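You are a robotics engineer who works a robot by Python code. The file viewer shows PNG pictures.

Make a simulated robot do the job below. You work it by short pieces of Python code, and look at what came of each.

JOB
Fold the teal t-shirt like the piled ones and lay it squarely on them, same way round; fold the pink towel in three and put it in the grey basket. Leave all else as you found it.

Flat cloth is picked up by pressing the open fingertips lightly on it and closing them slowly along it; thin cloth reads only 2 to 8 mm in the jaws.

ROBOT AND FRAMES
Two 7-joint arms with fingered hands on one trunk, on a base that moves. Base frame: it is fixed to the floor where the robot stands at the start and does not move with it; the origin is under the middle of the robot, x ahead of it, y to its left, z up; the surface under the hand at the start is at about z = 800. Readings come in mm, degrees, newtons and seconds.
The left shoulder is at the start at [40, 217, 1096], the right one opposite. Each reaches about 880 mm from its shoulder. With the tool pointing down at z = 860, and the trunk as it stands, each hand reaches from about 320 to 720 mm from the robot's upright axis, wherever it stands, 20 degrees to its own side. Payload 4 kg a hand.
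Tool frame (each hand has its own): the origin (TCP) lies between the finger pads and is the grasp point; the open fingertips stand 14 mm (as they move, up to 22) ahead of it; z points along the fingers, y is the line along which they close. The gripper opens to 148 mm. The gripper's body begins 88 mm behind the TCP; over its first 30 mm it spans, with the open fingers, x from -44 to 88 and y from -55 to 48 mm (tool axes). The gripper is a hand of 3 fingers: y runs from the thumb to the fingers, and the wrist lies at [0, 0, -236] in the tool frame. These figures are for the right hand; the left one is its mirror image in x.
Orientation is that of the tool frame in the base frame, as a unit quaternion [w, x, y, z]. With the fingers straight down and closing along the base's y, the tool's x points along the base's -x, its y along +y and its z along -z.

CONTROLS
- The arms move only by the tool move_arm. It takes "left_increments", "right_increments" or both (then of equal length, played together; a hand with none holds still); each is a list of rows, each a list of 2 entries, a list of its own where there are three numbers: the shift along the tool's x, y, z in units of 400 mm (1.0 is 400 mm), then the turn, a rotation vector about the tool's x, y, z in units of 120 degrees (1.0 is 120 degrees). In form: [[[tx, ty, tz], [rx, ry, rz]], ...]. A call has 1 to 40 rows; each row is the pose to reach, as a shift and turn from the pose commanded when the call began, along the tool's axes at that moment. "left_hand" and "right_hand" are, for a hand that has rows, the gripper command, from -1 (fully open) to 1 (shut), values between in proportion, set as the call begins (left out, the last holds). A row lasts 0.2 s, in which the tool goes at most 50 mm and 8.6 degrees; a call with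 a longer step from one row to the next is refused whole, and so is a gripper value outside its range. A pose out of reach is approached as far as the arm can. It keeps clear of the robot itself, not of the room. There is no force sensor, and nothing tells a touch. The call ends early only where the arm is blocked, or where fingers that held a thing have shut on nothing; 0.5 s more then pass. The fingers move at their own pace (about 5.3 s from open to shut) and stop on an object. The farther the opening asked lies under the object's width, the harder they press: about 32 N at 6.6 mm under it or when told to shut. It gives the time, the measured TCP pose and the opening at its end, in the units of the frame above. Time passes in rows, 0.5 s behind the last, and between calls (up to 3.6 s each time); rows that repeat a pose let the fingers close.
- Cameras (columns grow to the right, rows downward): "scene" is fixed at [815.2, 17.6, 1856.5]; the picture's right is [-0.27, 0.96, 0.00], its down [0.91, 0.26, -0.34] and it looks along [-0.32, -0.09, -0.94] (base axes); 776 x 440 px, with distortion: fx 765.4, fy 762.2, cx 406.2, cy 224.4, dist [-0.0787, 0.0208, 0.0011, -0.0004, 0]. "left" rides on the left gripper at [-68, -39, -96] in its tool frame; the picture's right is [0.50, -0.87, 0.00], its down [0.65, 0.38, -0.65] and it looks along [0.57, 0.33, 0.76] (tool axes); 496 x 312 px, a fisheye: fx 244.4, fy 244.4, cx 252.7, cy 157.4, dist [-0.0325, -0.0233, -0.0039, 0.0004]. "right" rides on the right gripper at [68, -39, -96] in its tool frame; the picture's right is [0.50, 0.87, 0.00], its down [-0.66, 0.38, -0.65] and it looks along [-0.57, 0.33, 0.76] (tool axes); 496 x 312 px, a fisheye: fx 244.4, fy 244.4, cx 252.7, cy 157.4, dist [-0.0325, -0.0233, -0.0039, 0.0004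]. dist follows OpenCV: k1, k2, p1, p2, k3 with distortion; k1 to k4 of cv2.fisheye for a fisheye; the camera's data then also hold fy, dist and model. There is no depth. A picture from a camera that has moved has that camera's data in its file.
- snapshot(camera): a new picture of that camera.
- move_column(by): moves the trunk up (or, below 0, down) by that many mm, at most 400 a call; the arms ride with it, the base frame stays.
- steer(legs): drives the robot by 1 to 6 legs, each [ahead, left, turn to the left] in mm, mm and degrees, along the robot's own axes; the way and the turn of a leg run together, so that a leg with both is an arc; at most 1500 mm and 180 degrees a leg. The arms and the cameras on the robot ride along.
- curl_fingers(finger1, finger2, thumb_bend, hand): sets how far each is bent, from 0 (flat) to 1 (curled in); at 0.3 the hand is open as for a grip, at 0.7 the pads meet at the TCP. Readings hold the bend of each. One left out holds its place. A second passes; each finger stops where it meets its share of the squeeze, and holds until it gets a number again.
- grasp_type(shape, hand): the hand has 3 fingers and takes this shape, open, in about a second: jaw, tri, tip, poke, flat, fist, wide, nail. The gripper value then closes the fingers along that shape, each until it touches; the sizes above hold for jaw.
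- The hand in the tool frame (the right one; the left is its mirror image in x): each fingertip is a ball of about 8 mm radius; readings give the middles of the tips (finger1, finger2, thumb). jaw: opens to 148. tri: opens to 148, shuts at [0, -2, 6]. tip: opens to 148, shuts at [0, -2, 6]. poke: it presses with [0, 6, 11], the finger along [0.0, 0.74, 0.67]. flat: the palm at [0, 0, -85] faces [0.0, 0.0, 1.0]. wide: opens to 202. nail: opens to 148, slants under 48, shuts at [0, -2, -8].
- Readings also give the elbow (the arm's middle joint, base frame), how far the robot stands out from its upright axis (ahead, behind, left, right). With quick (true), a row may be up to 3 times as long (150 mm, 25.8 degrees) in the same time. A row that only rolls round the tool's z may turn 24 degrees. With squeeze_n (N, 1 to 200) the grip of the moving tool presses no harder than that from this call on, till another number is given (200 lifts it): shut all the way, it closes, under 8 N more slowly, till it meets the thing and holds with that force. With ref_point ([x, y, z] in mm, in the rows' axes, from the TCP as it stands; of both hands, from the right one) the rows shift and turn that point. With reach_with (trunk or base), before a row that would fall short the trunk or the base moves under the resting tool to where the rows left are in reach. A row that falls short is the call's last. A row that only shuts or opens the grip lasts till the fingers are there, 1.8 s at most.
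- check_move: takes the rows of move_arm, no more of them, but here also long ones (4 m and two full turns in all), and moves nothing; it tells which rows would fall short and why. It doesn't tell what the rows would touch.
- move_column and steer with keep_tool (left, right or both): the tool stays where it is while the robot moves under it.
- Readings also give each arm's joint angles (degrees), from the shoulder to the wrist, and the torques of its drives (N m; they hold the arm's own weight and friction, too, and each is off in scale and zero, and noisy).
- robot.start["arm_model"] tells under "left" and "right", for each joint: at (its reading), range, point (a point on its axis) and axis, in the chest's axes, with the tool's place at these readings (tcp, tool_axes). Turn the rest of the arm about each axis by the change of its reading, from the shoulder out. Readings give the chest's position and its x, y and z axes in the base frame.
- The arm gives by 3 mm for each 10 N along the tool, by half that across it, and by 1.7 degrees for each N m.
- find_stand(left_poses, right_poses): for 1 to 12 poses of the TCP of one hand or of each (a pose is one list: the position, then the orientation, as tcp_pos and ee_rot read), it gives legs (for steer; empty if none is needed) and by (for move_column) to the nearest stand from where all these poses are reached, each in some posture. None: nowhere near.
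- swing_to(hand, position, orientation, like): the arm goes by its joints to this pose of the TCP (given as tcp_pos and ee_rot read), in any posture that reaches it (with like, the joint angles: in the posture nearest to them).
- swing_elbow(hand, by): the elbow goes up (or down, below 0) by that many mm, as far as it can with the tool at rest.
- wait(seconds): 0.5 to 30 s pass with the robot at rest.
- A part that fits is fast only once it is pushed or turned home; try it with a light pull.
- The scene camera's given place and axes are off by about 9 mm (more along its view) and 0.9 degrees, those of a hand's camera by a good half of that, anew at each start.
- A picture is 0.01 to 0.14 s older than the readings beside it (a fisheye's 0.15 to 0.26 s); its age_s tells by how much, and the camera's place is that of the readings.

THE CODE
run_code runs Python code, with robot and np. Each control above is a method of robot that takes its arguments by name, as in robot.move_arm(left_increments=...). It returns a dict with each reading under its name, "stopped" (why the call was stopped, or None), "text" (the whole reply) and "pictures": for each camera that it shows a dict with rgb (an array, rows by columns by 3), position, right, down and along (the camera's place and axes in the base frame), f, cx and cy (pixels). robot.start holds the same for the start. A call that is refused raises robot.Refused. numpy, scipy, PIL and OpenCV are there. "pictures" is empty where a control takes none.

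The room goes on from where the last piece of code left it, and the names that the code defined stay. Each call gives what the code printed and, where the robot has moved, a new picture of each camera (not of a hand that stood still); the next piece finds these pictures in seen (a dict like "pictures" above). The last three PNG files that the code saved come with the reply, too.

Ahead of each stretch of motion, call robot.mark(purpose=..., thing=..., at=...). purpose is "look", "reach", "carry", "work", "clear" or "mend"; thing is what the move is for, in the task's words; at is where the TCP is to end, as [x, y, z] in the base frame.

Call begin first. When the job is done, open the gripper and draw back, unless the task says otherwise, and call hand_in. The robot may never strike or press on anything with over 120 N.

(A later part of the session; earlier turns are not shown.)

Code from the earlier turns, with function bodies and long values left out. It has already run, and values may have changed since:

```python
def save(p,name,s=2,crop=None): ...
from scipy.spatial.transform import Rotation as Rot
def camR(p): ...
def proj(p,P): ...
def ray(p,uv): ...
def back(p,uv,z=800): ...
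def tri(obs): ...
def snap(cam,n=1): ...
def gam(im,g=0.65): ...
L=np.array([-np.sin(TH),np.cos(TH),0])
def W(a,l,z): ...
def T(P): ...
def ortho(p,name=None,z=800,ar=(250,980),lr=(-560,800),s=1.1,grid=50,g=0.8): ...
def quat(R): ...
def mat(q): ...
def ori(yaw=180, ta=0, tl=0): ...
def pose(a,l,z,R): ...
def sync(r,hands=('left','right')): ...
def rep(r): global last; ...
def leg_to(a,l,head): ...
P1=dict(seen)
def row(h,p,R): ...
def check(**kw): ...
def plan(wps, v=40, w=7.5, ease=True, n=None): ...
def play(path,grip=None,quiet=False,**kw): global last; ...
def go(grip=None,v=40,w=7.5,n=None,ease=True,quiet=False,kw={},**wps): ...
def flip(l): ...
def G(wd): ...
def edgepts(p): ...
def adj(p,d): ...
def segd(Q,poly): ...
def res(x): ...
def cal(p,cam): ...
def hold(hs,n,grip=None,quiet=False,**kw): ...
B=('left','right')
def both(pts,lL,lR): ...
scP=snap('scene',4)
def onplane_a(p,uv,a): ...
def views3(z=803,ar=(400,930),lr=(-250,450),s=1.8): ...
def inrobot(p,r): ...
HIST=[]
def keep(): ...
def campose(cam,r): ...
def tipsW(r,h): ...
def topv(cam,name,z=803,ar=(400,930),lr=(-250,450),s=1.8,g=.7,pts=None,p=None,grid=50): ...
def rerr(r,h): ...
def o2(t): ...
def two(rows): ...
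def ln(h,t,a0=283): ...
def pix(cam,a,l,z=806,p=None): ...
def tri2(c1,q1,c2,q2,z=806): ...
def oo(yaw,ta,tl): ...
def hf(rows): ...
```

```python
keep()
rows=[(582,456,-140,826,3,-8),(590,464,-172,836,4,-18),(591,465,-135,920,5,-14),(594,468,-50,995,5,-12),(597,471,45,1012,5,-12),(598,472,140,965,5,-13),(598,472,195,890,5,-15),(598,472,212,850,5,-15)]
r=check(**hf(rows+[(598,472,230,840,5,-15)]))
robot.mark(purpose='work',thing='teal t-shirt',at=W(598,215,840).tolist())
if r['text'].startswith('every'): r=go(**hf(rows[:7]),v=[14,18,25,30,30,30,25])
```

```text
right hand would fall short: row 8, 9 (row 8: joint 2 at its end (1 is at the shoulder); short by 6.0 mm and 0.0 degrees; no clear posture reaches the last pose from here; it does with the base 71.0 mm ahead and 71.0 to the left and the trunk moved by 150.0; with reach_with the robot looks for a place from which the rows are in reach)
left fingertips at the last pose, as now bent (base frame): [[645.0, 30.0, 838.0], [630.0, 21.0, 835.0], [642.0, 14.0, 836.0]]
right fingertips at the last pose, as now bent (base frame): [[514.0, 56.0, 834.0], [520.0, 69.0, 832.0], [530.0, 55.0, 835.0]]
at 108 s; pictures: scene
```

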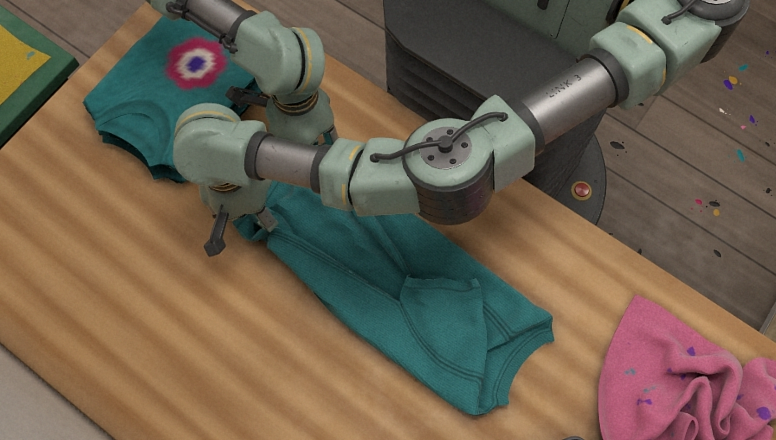

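```python
rows=[(582,456,-140,826,3,-8),(590,464,-172,836,4,-18),(591,465,-135,920,5,-14),(594,468,-50,995,5,-10),(597,471,45,1012,5,-8),(598,472,140,965,5,-8),(598,472,192,885,5,-8),(598,472,205,848,5,-8)]
r=check(**hf(rows+[(598,472,230,840,5,-8)]))
if r['text'].startswith('every'): r=go(**hf(rows),v=[14,18,25,30,30,30,25,18])
```

```text
every row is in reach
left fingertips at the last pose, as now bent (base frame): [[646.0, 30.0, 840.0], [631.0, 22.0, 835.0], [642.0, 14.0, 836.0]]
right fingertips at the last pose, as now bent (base frame): [[514.0, 57.0, 833.0], [521.0, 70.0, 833.0], [530.0, 55.0, 835.0]]
t 114.8 stopped None base [86.4, 7.0, -19.3] chest z 1095.2
  left [598.  204.9 848.2] err [-0.  -0.1  0.2] 0.2 w 5.9 bend [0.71, 0.7, 0.7] tips [[600.0, 217.0, 847.0], [589.0, 205.0, 842.0], [602.0, 201.0, 843.0]]
     j [94.2, 36.2, -98.9, 90.7, -107.2, 95.8, -11.0] tq [19.54, -1.61, 6.67, -1.02, 0.03, -0.03, 0.07] elb [ 426.  442. 1114.]
  right [471.7 204.8 847.4] err [-0.3 -0.2 -0.6] 0.4 w 2.9 bend [0.7, 0.69, 0.69] tips [[466.0, 199.0, 841.0], [469.0, 214.0, 841.0], [482.0, 203.0, 843.0]]
     j [94.8, -18.3, -97.9, 79.6, -123.6, 110.2, 70.1] tq [22.66, 2.58, 6.78, -1.85, -0.16, -0.03, -0.15] elb [ 452.  -40. 1120.]
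at 115 s; pictures: scene, right, left
```

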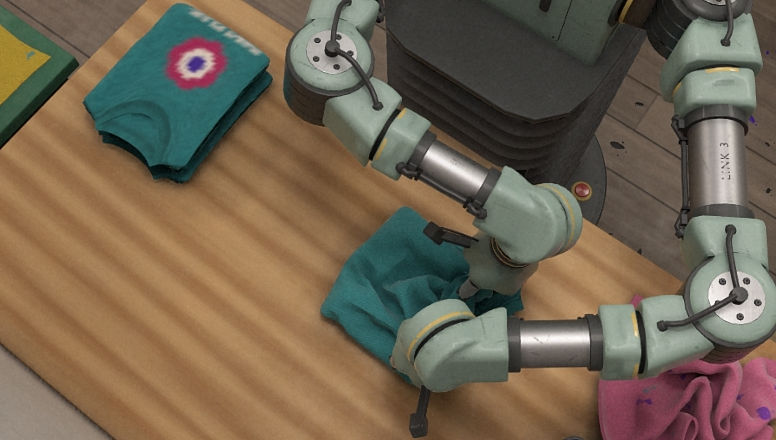

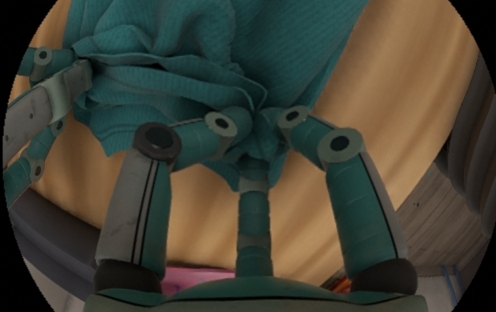

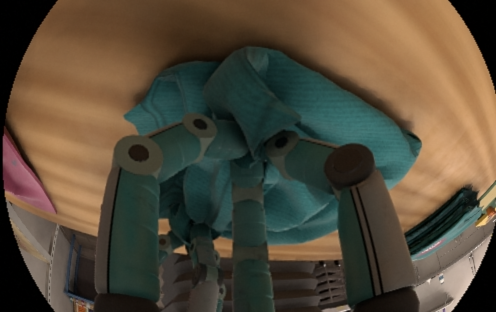

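```python
keep()
topv('scene','a.png',ar=(360,720),lr=(-100,400),s=2.6,g=.65,z=808)
topv('left','b.png',ar=(380,700),lr=(-50,380),s=2.6,g=.6,z=808)
topv('right','c.png',ar=(380,700),lr=(-50,380),s=2.6,g=.6,z=808)
```

```text
at 115 s; pictures: a.png, b.png, c.png
```

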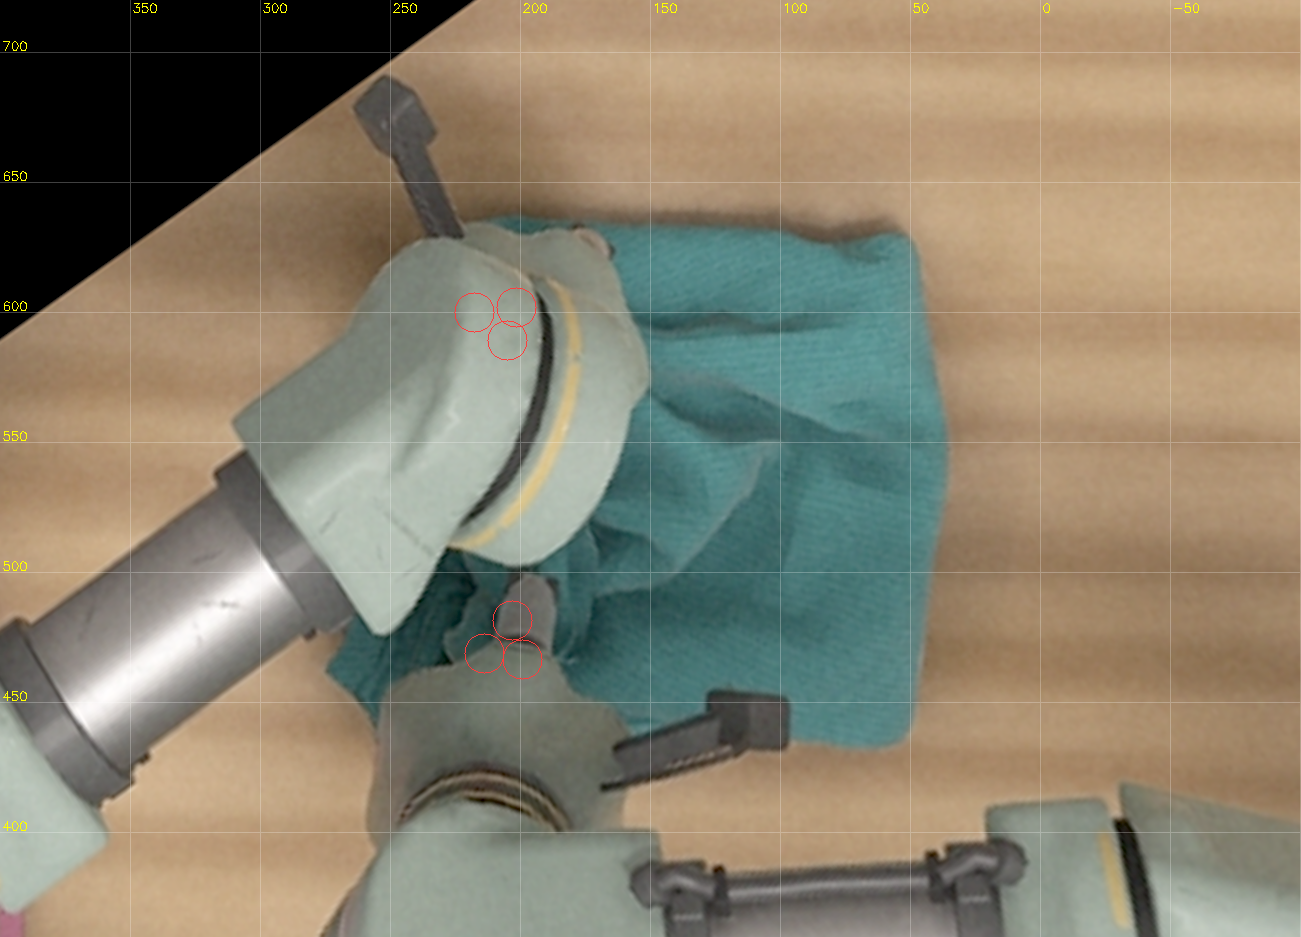

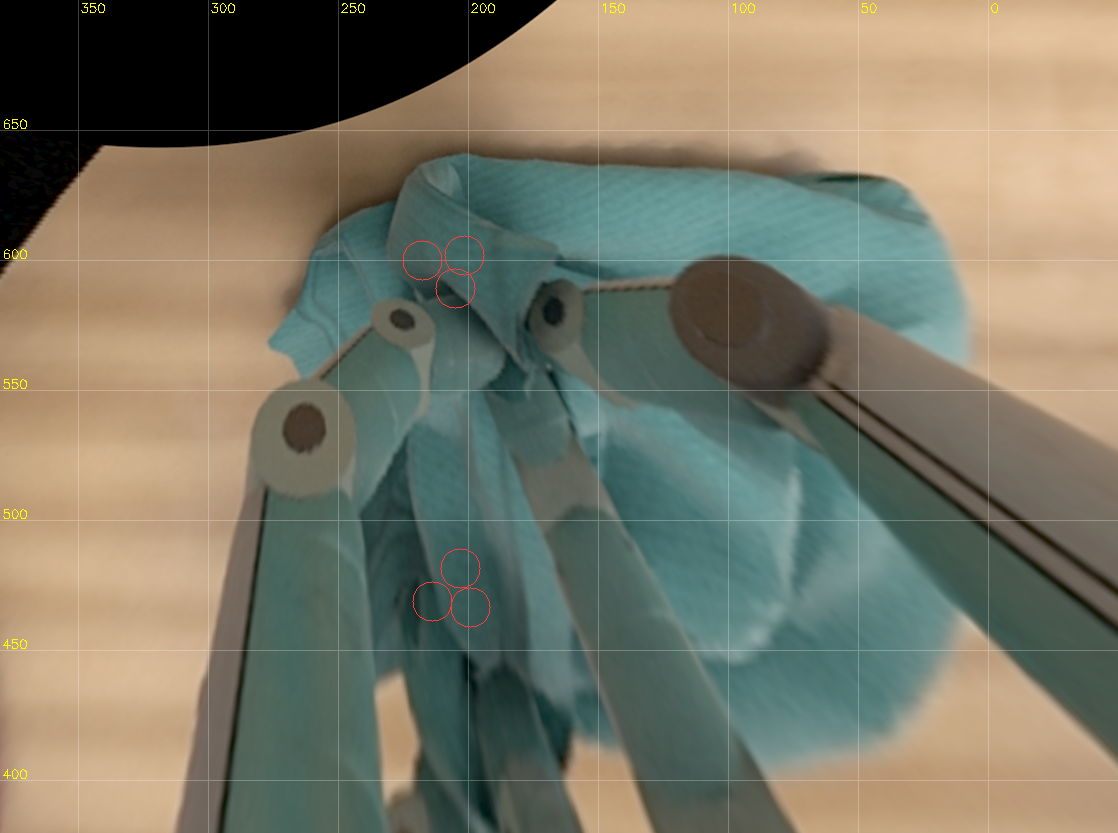

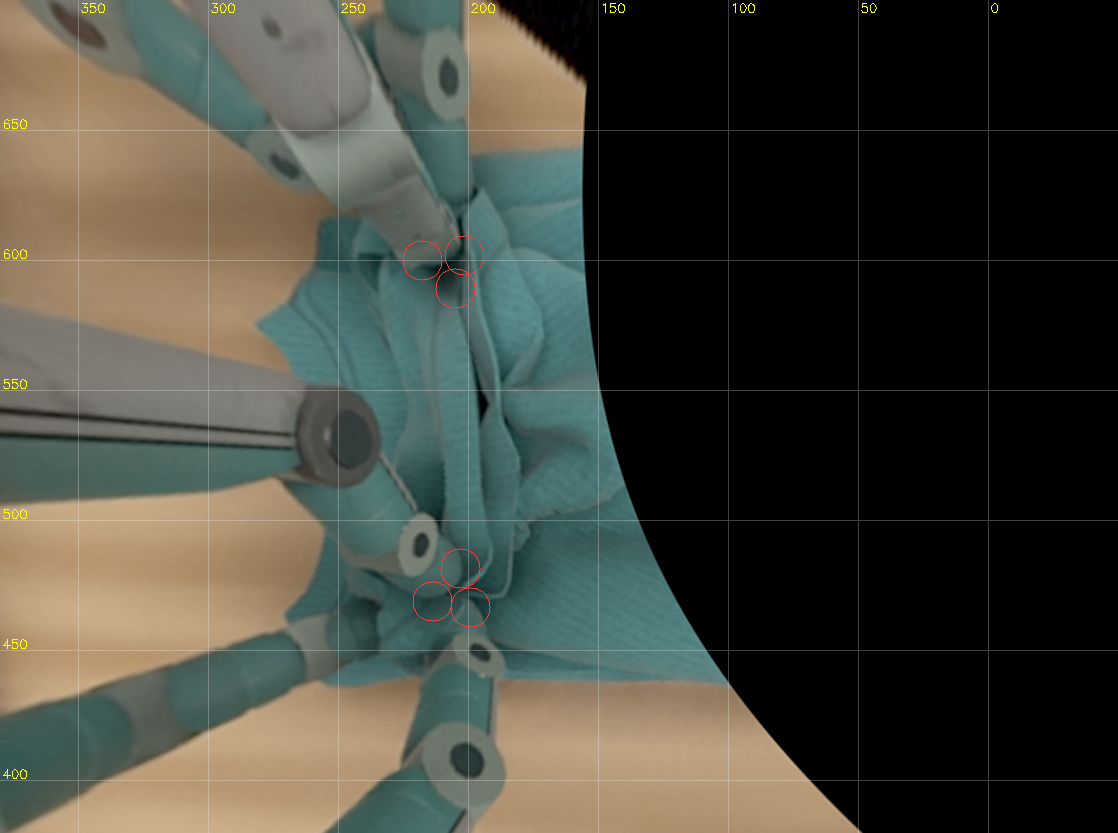

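```python
r=go(**hf([(587,461,214,836,5,-12)]),v=8,ease=False,quiet=True)
robot.mark(purpose='clear',thing='teal t-shirt',at=W(590,215,885).tolist())
r=go(**hf([(592,456,218,839,5,-12)]),grip=G(42),n=7,ease=False,quiet=True)
r=go(**hf([(595,453,220,875,5,-10),(612,445,120,905,4,-3)]),v=[16,30])
```

```text
t 120.3 stopped None base [86.3, 7.0, -19.3] chest z 1095.4
  left [611.8 119.6 905.7] err [-0.2 -0.4  0.7] 0.3 w 41.1 bend [0.59, 0.59, 0.59] tips [[614.0, 148.0, 898.0], [586.0, 107.0, 902.0], [635.0, 103.0, 899.0]]
     j [100.8, 21.8, -99.1, 83.5, -107.1, 103.0, -7.1] tq [20.16, -1.06, 6.23, -1.66, -0.07, -0.18, 0.06] elb [ 460.  358. 1157.]
  right [444.3 119.5 905.1] err [-0.7 -0.5  0.1] 0.2 w 42.1 bend [0.59, 0.59, 0.59] tips [[427.0, 96.0, 899.0], [434.0, 146.0, 897.0], [473.0, 115.0, 902.0]]
     j [97.5, -1.5, -88.9, 105.7, -123.3, 113.8, 77.9] tq [24.24, 1.44, 7.13, -2.62, 0.05, 0.06, -0.29] elb [ 476. -143. 1144.]
at 120 s; pictures: scene, right, left
```

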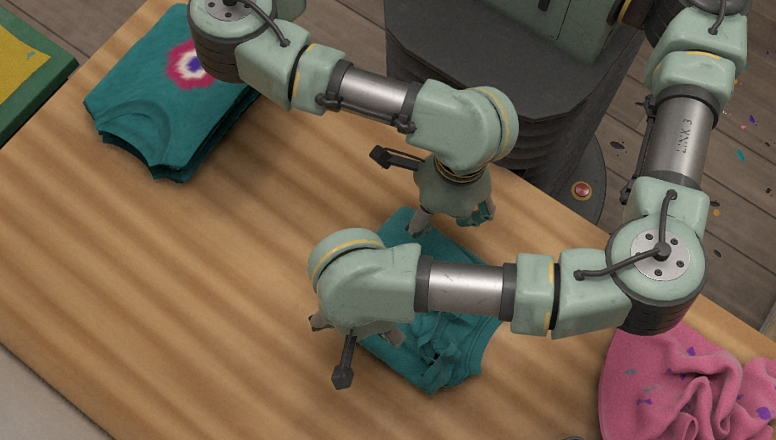

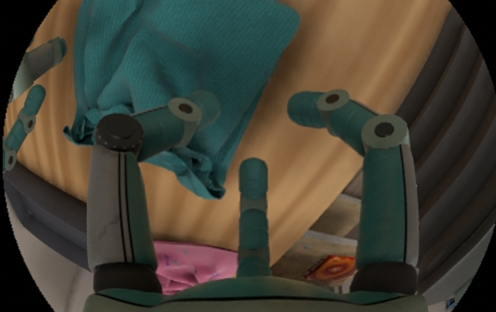

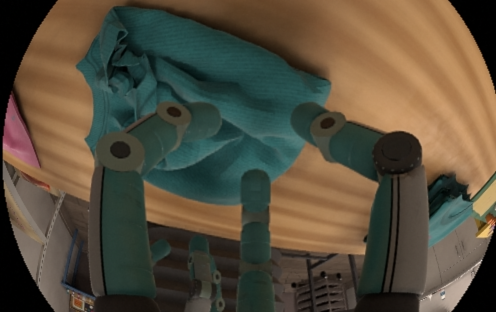

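```python
keep()
topv('scene','a.png',ar=(360,720),lr=(-100,400),s=2.6,g=.65,z=815)
topv('left','b.png',ar=(380,700),lr=(-50,380),s=2.6,g=.6,z=815)
topv('right','c.png',ar=(380,700),lr=(-50,380),s=2.6,g=.6,z=815)
```

```text
at 120 s; pictures: a.png, b.png, c.png
```

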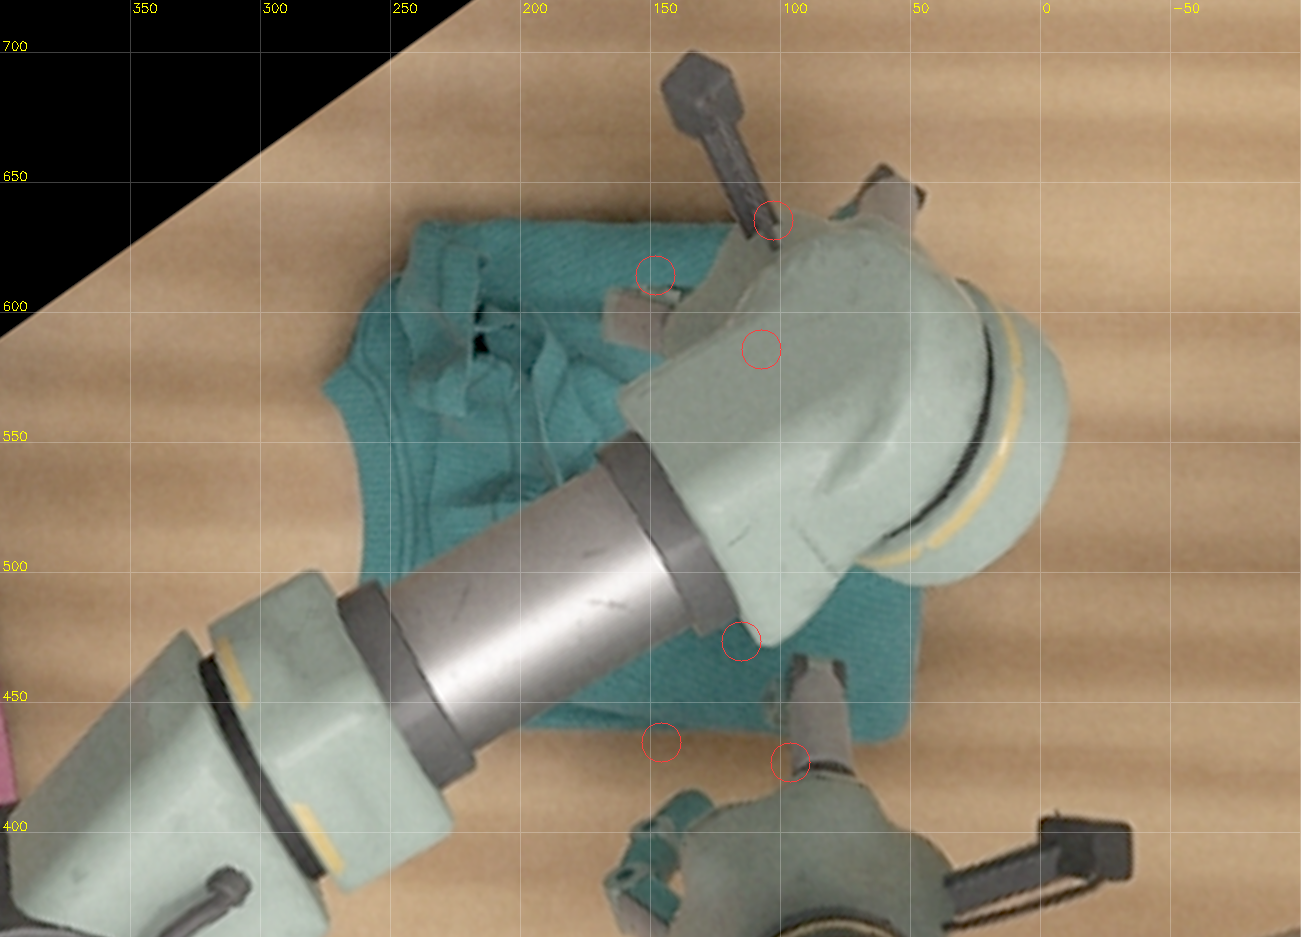

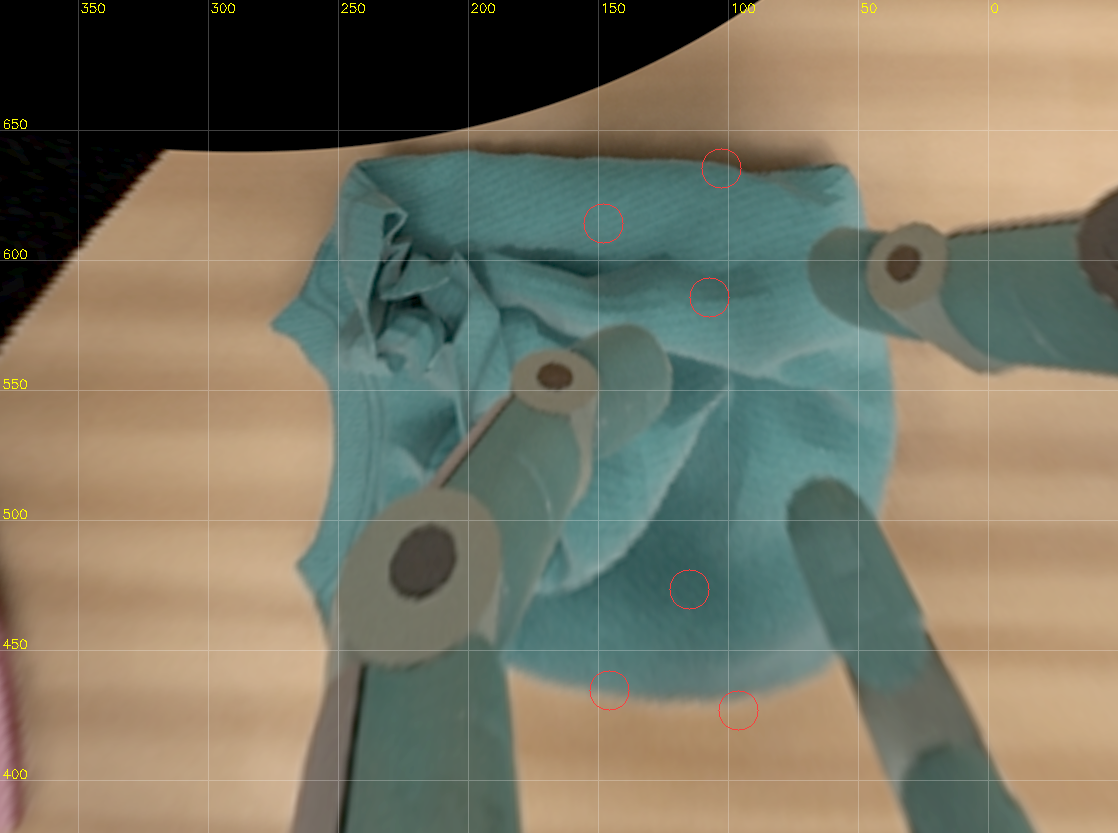

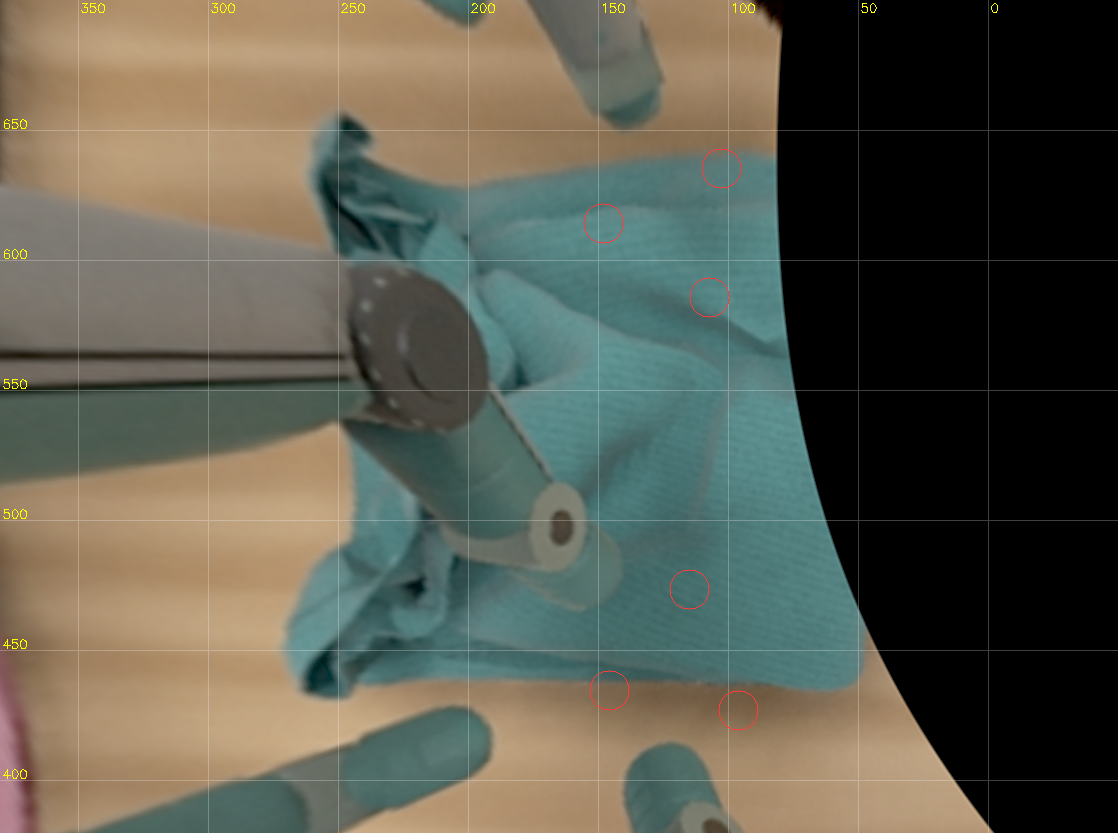

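```python
for i,(r,s) in enumerate(HIST): print(i,r['clock'],list(s))
def H(t,cam):
    for r,s in HIST:
        if abs(r['clock']-t)<0.6 and cam in s: return s[cam]
pr=cal(H(64.6,'right'),'right');ps=cal(scP,'scene')
for q1,uv in (((643,-295),(149.5,165.5)),((643,-418),(96,128))):
    X,e=tri([(pr,proj(pr,W(*q1,803))),(ps,uv)]);print(T(X).round(0),e)
pr2=cal(H(102,'right'),'right')
X,e=tri([(cal(P1['right'],'right'),(96,9)),(ps,(196,64))]);print(T(X).round(0),e)
topv('scene','a.png',ar=(300,660),lr=(-500,-180),s=2.6,z=842,p=scP,g=.6)
topv('right','b.png',ar=(300,660),lr=(-500,-180),s=2.6,z=842,p=H(102,'right'),g=.6)
topv('right','c.png',ar=(300,660),lr=(-500,-180),s=2.6,z=842,p=P1['right'],g=.6)
```

```text
0 32.1 ['scene', 'right', 'left']
1 39.2 ['scene', 'right', 'left']
2 40.4 ['scene', 'right', 'left']
3 42.0 ['scene', 'right', 'left']
4 48.1 ['scene', 'right', 'left']
5 52.1 ['scene', 'right', 'left']
6 56.7 ['scene', 'right', 'left']
7 59.5 ['scene', 'right', 'left']
8 64.6 ['scene', 'right', 'left']
9 69.3 ['scene', 'right', 'left']
10 75.8 ['scene', 'right', 'left']
11 79.6 ['scene', 'right', 'left']
12 83.2 ['scene', 'right', 'left']
13 90.4 ['scene', 'right', 'left']
14 96.0 ['scene', 'right', 'left']
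15 100.2 ['scene', 'right', 'left']
16 102.0 ['scene', 'right', 'left']
17 104.4 ['scene', 'right', 'left']
18 108.3 ['scene', 'right', 'left']
19 114.8 ['scene', 'right', 'left']
20 120.3 ['scene', 'right', 'left']
[ 609. -266.  850.] [array([0.1, 0. ]), array([-0.1, -0.2])]
[ 611. -372.  848.] [array([-0.3, -0.1]), array([0.2, 0.3])]
[ 452. -308.  870.] [array([-1.8, -0.1]), array([1.2, 1.1])]
at 120 s; pictures: a.png, b.png, c.png
```

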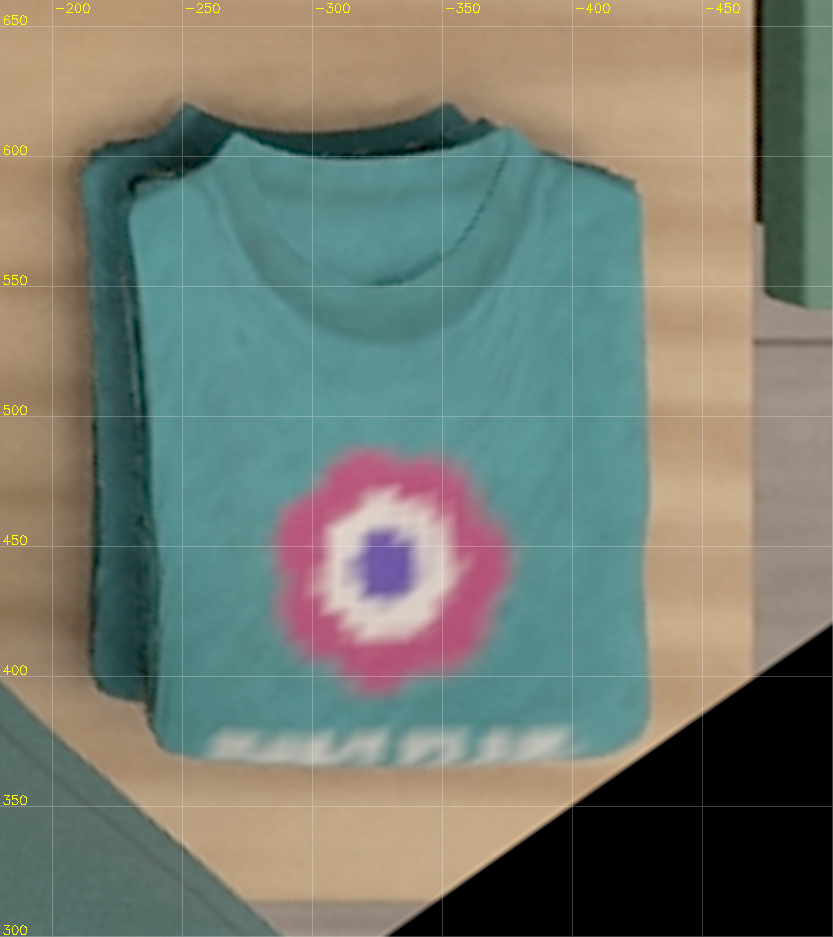

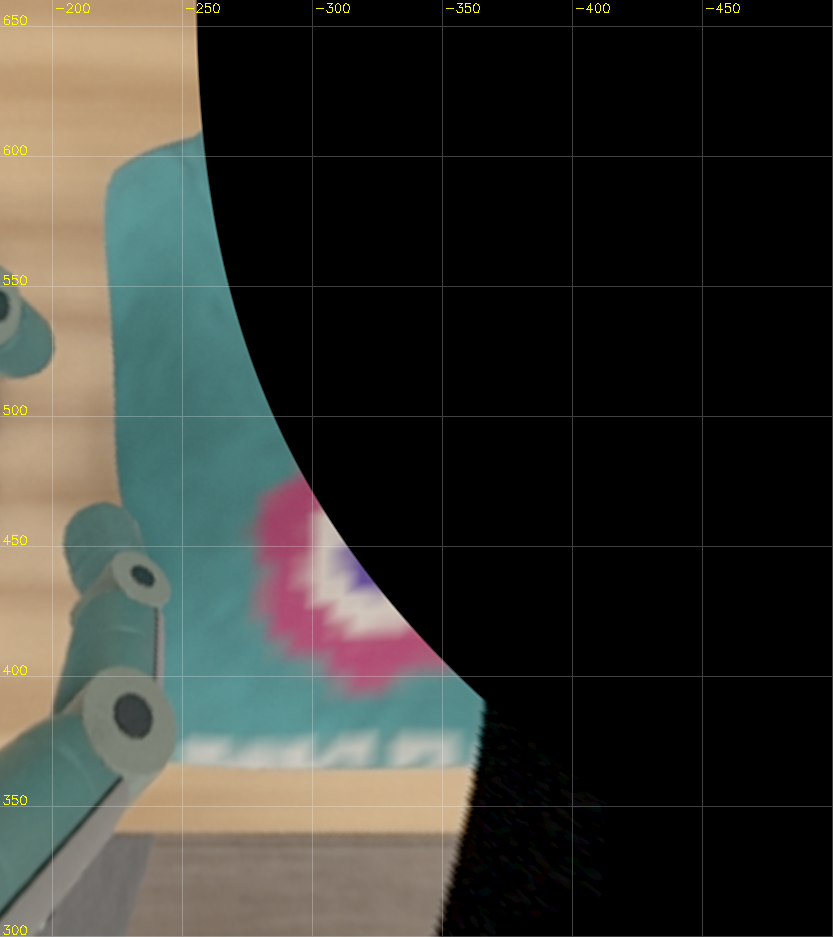

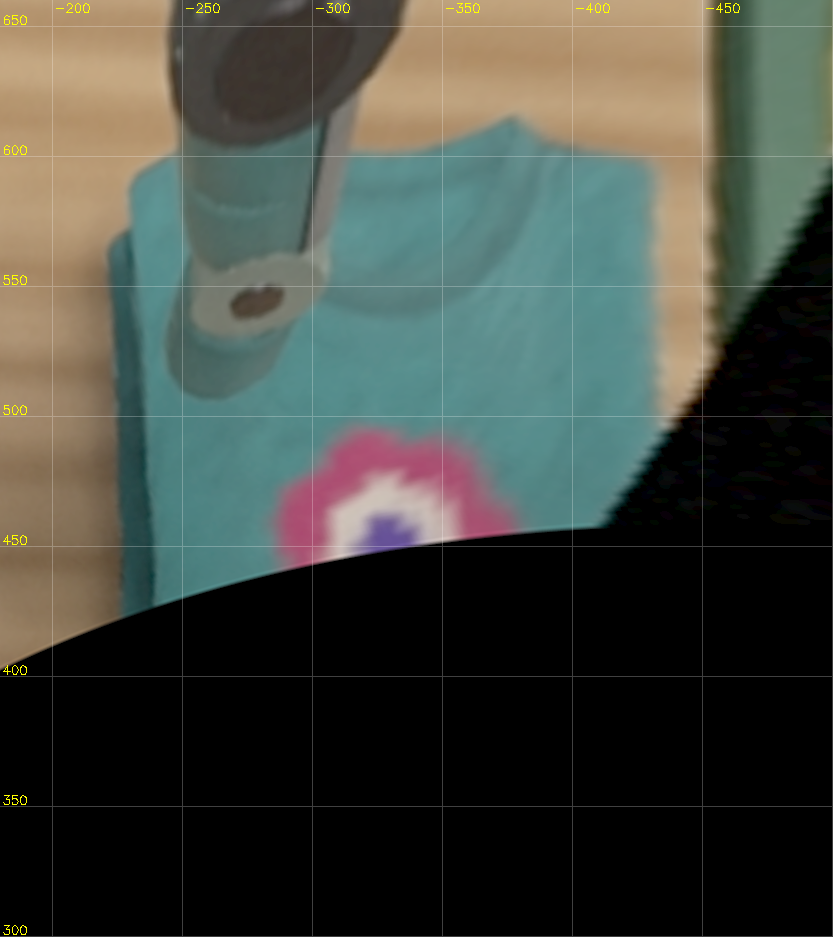

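```python
robot.mark(purpose='reach',thing='teal t-shirt',at=W(623,62,817).tolist())
RL=ori(195,-4,4);RR=ori(105,4,4)
w_=dict(left=[(622,72,880,ori(185,-4,2)),(623,62,852,RL)],right=[(444,70,880,ori(115,4,2)),(444,60,852,RR)])
r=check(**w_)
if r['text'].startswith('every'): r=go(**w_,v=25)
```

```text
every row is in reach
left fingertips at the last pose, as now bent (base frame): [[596.0, -121.0, 849.0], [592.0, -171.0, 845.0], [637.0, -149.0, 845.0]]
right fingertips at the last pose, as now bent (base frame): [[415.0, -74.0, 844.0], [465.0, -78.0, 848.0], [437.0, -119.0, 844.0]]
t 123.8 stopped None base [86.4, 7.0, -19.3] chest z 1094.3
  left [622.9  61.1 852.7] err [-0.1 -0.9  0.7] 0.2 w 41.1 bend [0.59, 0.59, 0.59] tips [[602.0, 82.0, 850.0], [615.0, 34.0, 845.0], [651.0, 69.0, 846.0]]
     j [94.6, 8.7, -99.2, 72.0, -116.1, 107.5, 43.0] tq [21.86, -0.74, 5.63, -1.44, -0.1, -0.07, 0.07] elb [ 480.  276. 1119.]
  right [444.1  59.6 851.7] err [ 0.1 -0.4 -0.3] 0.2 w 42.1 bend [0.59, 0.59, 0.59] tips [[416.0, 67.0, 844.0], [464.0, 80.0, 849.0], [452.0, 32.0, 845.0]]
     j [80.3, 11.5, -80.8, 119.7, -141.9, 121.8, 139.1] tq [23.36, -0.71, 6.88, -1.06, -0.11, -0.09, -0.22] elb [ 475. -227. 1039.]
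at 124 s; pictures: scene, right, left
```

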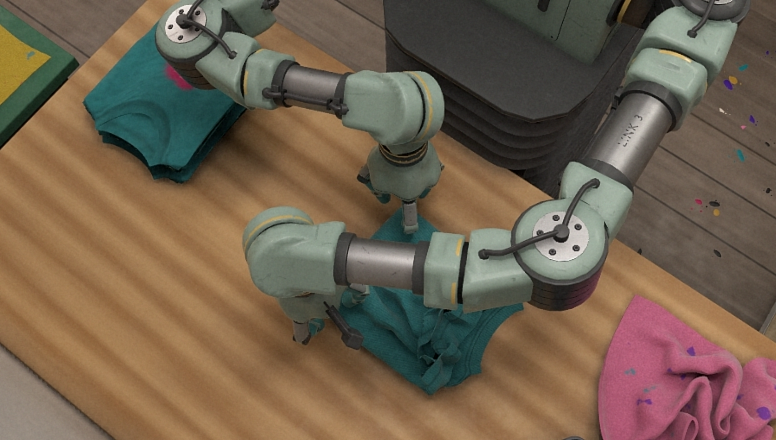

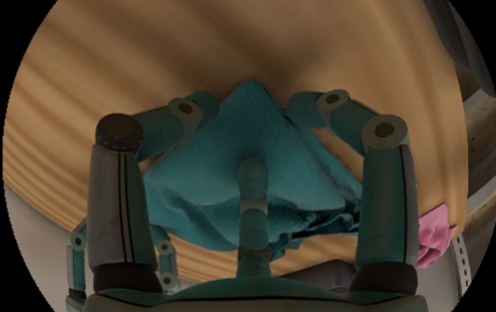

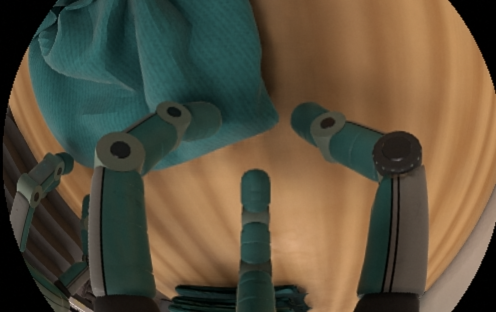

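```python
keep()
topv('left','b.png',ar=(480,700),lr=(-30,230),s=3.4,g=.6,z=812)
topv('right','c.png',ar=(380,600),lr=(-30,230),s=3.4,g=.6,z=812)
```

```text
at 124 s; pictures: b.png, c.png
```

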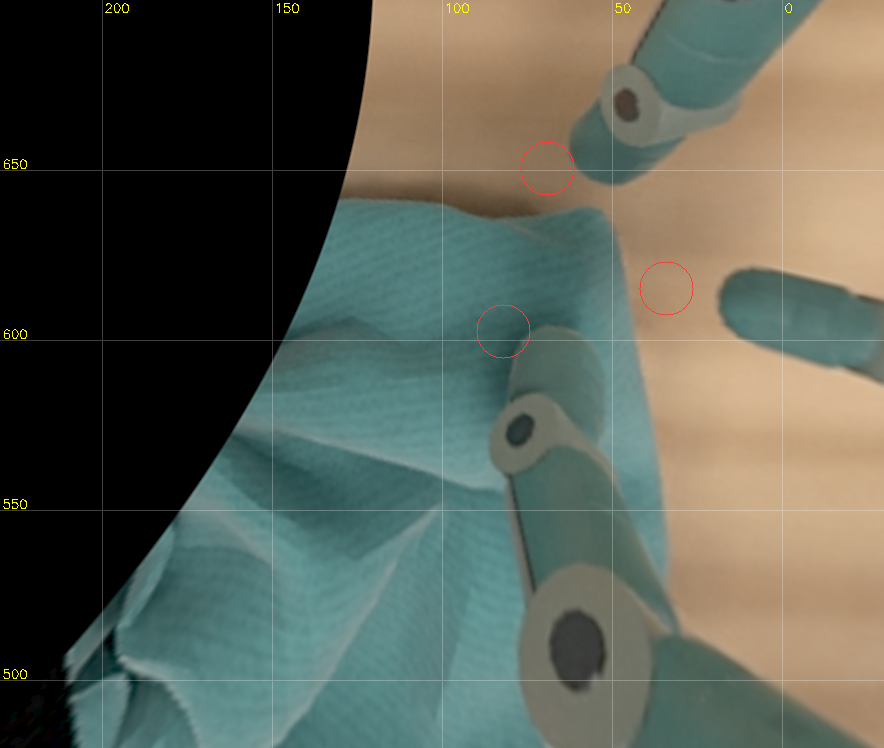

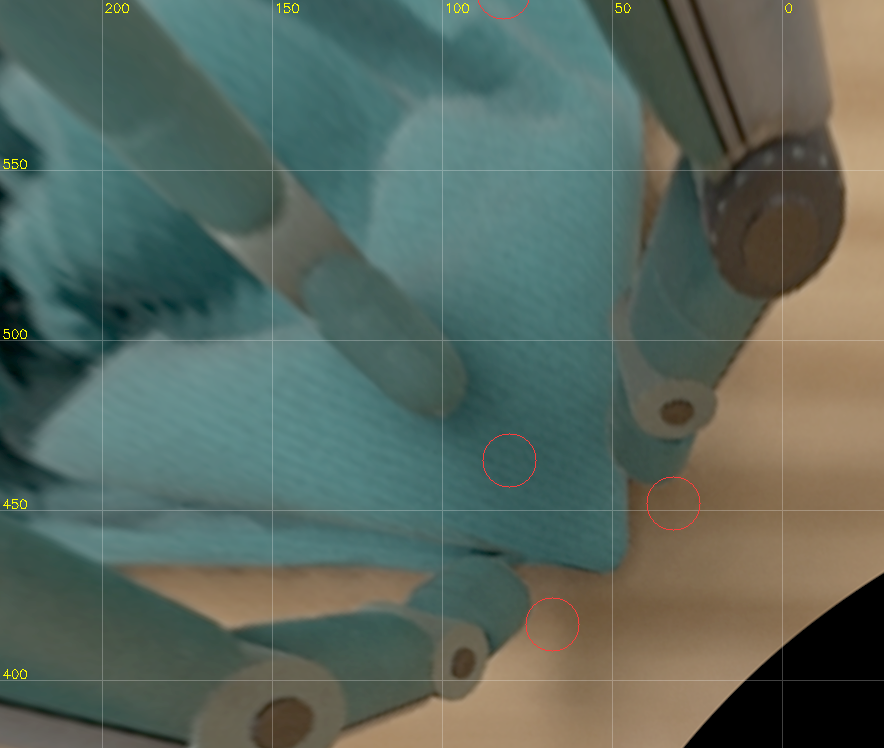

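```python
r=go(left=[(620,64,832,RL),(620,64,815.5,RL)],right=[(447,62,832,RR),(447,62,815.5,RR)],v=[14,7],ease=False)
r=go(left=[(607,77,814.5,RL)],right=[(460,75,814.5,RR)],grip=1,n=6,ease=False,quiet=True)
r=hold(B,1,grip=1)
```

```text
t 125.2 stopped None base [86.4, 7.0, -19.3] chest z 1094.5
  left [619.9  64.  818.1] err [-0.1 -0.   2.6] 0.4 w 41.6 bend [0.59, 0.59, 0.59] tips [[600.0, 85.0, 816.0], [612.0, 37.0, 810.0], [648.0, 72.0, 811.0]]
     j [91.1, 9.0, -99.9, 72.4, -117.6, 104.5, 44.8] tq [18.75, -1.63, 4.66, -1.28, -0.09, -0.16, 0.02] elb [ 480.  278. 1097.]
  right [447.1  61.8 817.5] err [ 0.1 -0.2  2. ] 0.5 w 42.6 bend [0.59, 0.59, 0.59] tips [[419.0, 70.0, 810.0], [467.0, 82.0, 815.0], [455.0, 34.0, 810.0]]
     j [76.7, 11.9, -83.7, 118.7, -145.5, 118.6, 139.2] tq [18.65, 0.68, 4.34, -0.1, 0.4, 0.2, -0.22] elb [ 469. -229. 1015.]
t 127.9 stopped None base [86.4, 7.0, -19.3] chest z 1094.4
  left [607.   75.4 818. ] err [ 0.  -1.6  3.5] 0.4 w 4.3 bend [0.69, 0.68, 0.7] tips [[598.0, 83.0, 815.0], [602.0, 64.0, 811.0], [613.0, 77.0, 813.0]]
     j [91.1, 12.0, -99.6, 78.2, -118.2, 104.1, 47.7] tq [17.49, -0.47, 4.35, -0.52, 0.0, -0.08, 0.07] elb [ 478.  297. 1097.]
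  right [459.4  73.9 816.6] err [-0.6 -1.1  2.1] 0.2 w 9.5 bend [0.69, 0.71, 0.68] tips [[450.0, 78.0, 811.0], [466.0, 82.0, 815.0], [463.0, 65.0, 812.0]]
     j [77.0, 10.1, -83.8, 114.3, -144.8, 117.8, 137.3] tq [20.47, -1.16, 4.96, -0.85, 0.03, -0.07, -0.24] elb [ 471. -217. 1016.]
at 128 s; pictures: scene, right, left
```

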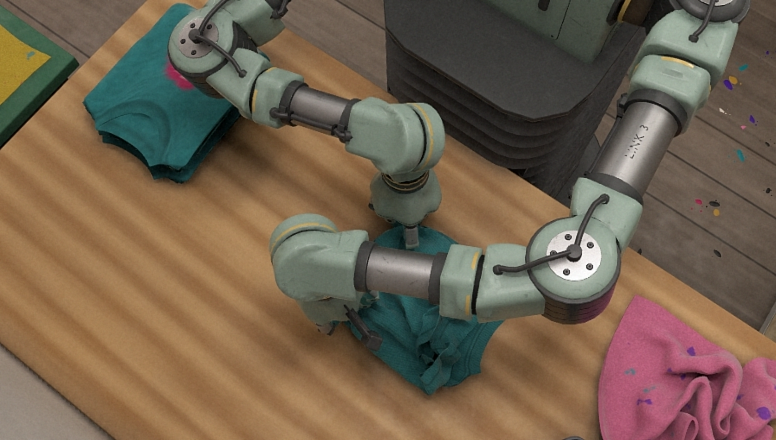

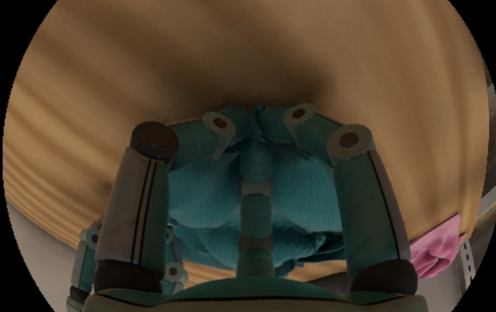

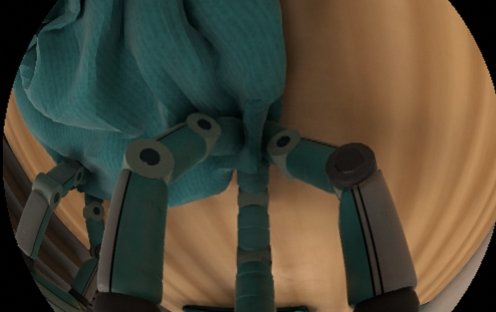

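```python
keep()
RL0,RR0=RL,RR
def bar(a,l,z,phi,t=0,sp=148):
    Rz=Rot.from_euler('z',phi,degrees=True).as_matrix(); Rt=Rot.from_rotvec(np.radians(-t*L)).as_matrix()
    d=np.array([np.cos(np.radians(phi)),np.sin(np.radians(phi))])*sp/2
    return (a+d[0],l+d[1],z,Rt@Rz@RL0),(a-d[0],l-d[1],z,Rt@Rz@RR0)
def bars(rows):
    b=[bar(*q) for q in rows];return dict(left=[x[0] for x in b],right=[x[1] for x in b])
rows=[(533.5,78,850,0),(533.5,92,950,0),(535,100,1060,0,8),(555,70,1115,30,16),(585,20,1130,60,22),(620,-30,1130,90,25)]
r=check(**bars(rows))
robot.mark(purpose='carry',thing='teal t-shirt',at=W(395,-250,885).tolist())
if r['text'].startswith('every'): r=go(**bars(rows),v=[14,25,28,25,25,25],w=6)
```

```text
every row is in reach
left fingertips at the last pose, as now bent (base frame): [[590.0, -170.0, 1124.0], [609.0, -172.0, 1129.0], [601.0, -159.0, 1125.0]]
right fingertips at the last pose, as now bent (base frame): [[546.0, -312.0, 1123.0], [546.0, -295.0, 1125.0], [561.0, -304.0, 1129.0]]
t 134.5 stopped None base [86.4, 7.0, -19.3] chest z 1094.3
  left [ 619.4   43.5 1130.4] err [-0.6 -0.5  0.4] 0.3 w 4.0 bend [0.69, 0.69, 0.7] tips [[614.0, 34.0, 1124.0], [630.0, 37.0, 1129.0], [620.0, 49.0, 1125.0]]
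     j [115.2, 13.5, -79.2, 83.5, -128.2, 121.9, 133.5] tq [18.82, -0.58, 5.98, -2.48, -0.56, -0.3, 0.16] elb [ 439.  306. 1255.]
  right [ 620.1 -104.2 1129.7] err [ 0.1 -0.2 -0.3] 0.3 w 9.0 bend [0.71, 0.71, 0.68] tips [[618.0, -111.0, 1124.0], [615.0, -97.0, 1127.0], [630.0, -101.0, 1129.0]]
     j [121.4, 31.6, -89.4, 92.6, -115.9, 112.3, 10.1] tq [24.95, -2.05, 7.0, -4.33, -0.36, -0.16, -0.15] elb [ 393. -349. 1266.]
at 135 s; pictures: scene, right, left
```

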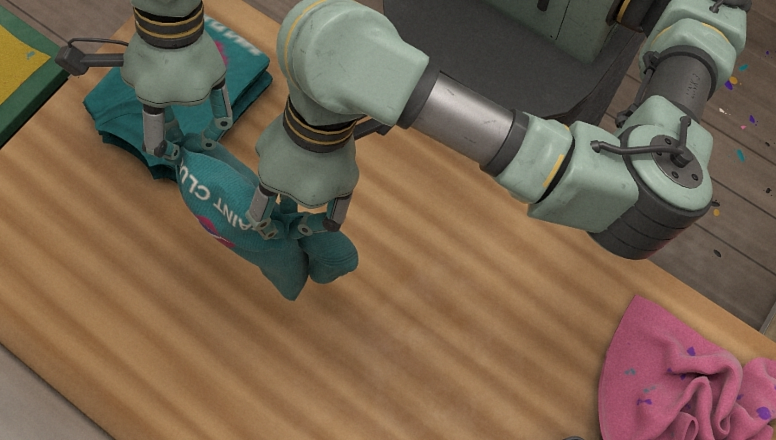

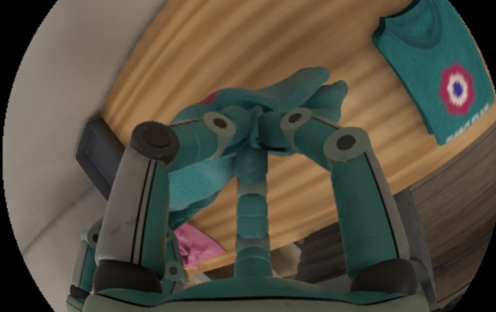

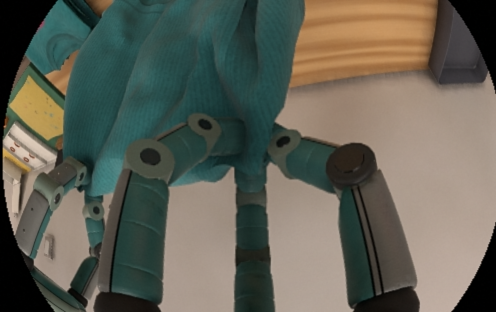

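```python
keep()
s2=snap('scene',3);l2=snap('left',3);r2=snap('right',3)
save(gam(s2['rgb'],.55),'a.png',5,(130,100,390,320))
save(gam(l2['rgb'],.55),'b.png',4,(30,0,380,240))
save(gam(r2['rgb'],.55),'c.png',5,(130,30,400,240))
```

```text
at 136 s; pictures: a.png, b.png, c.png
```

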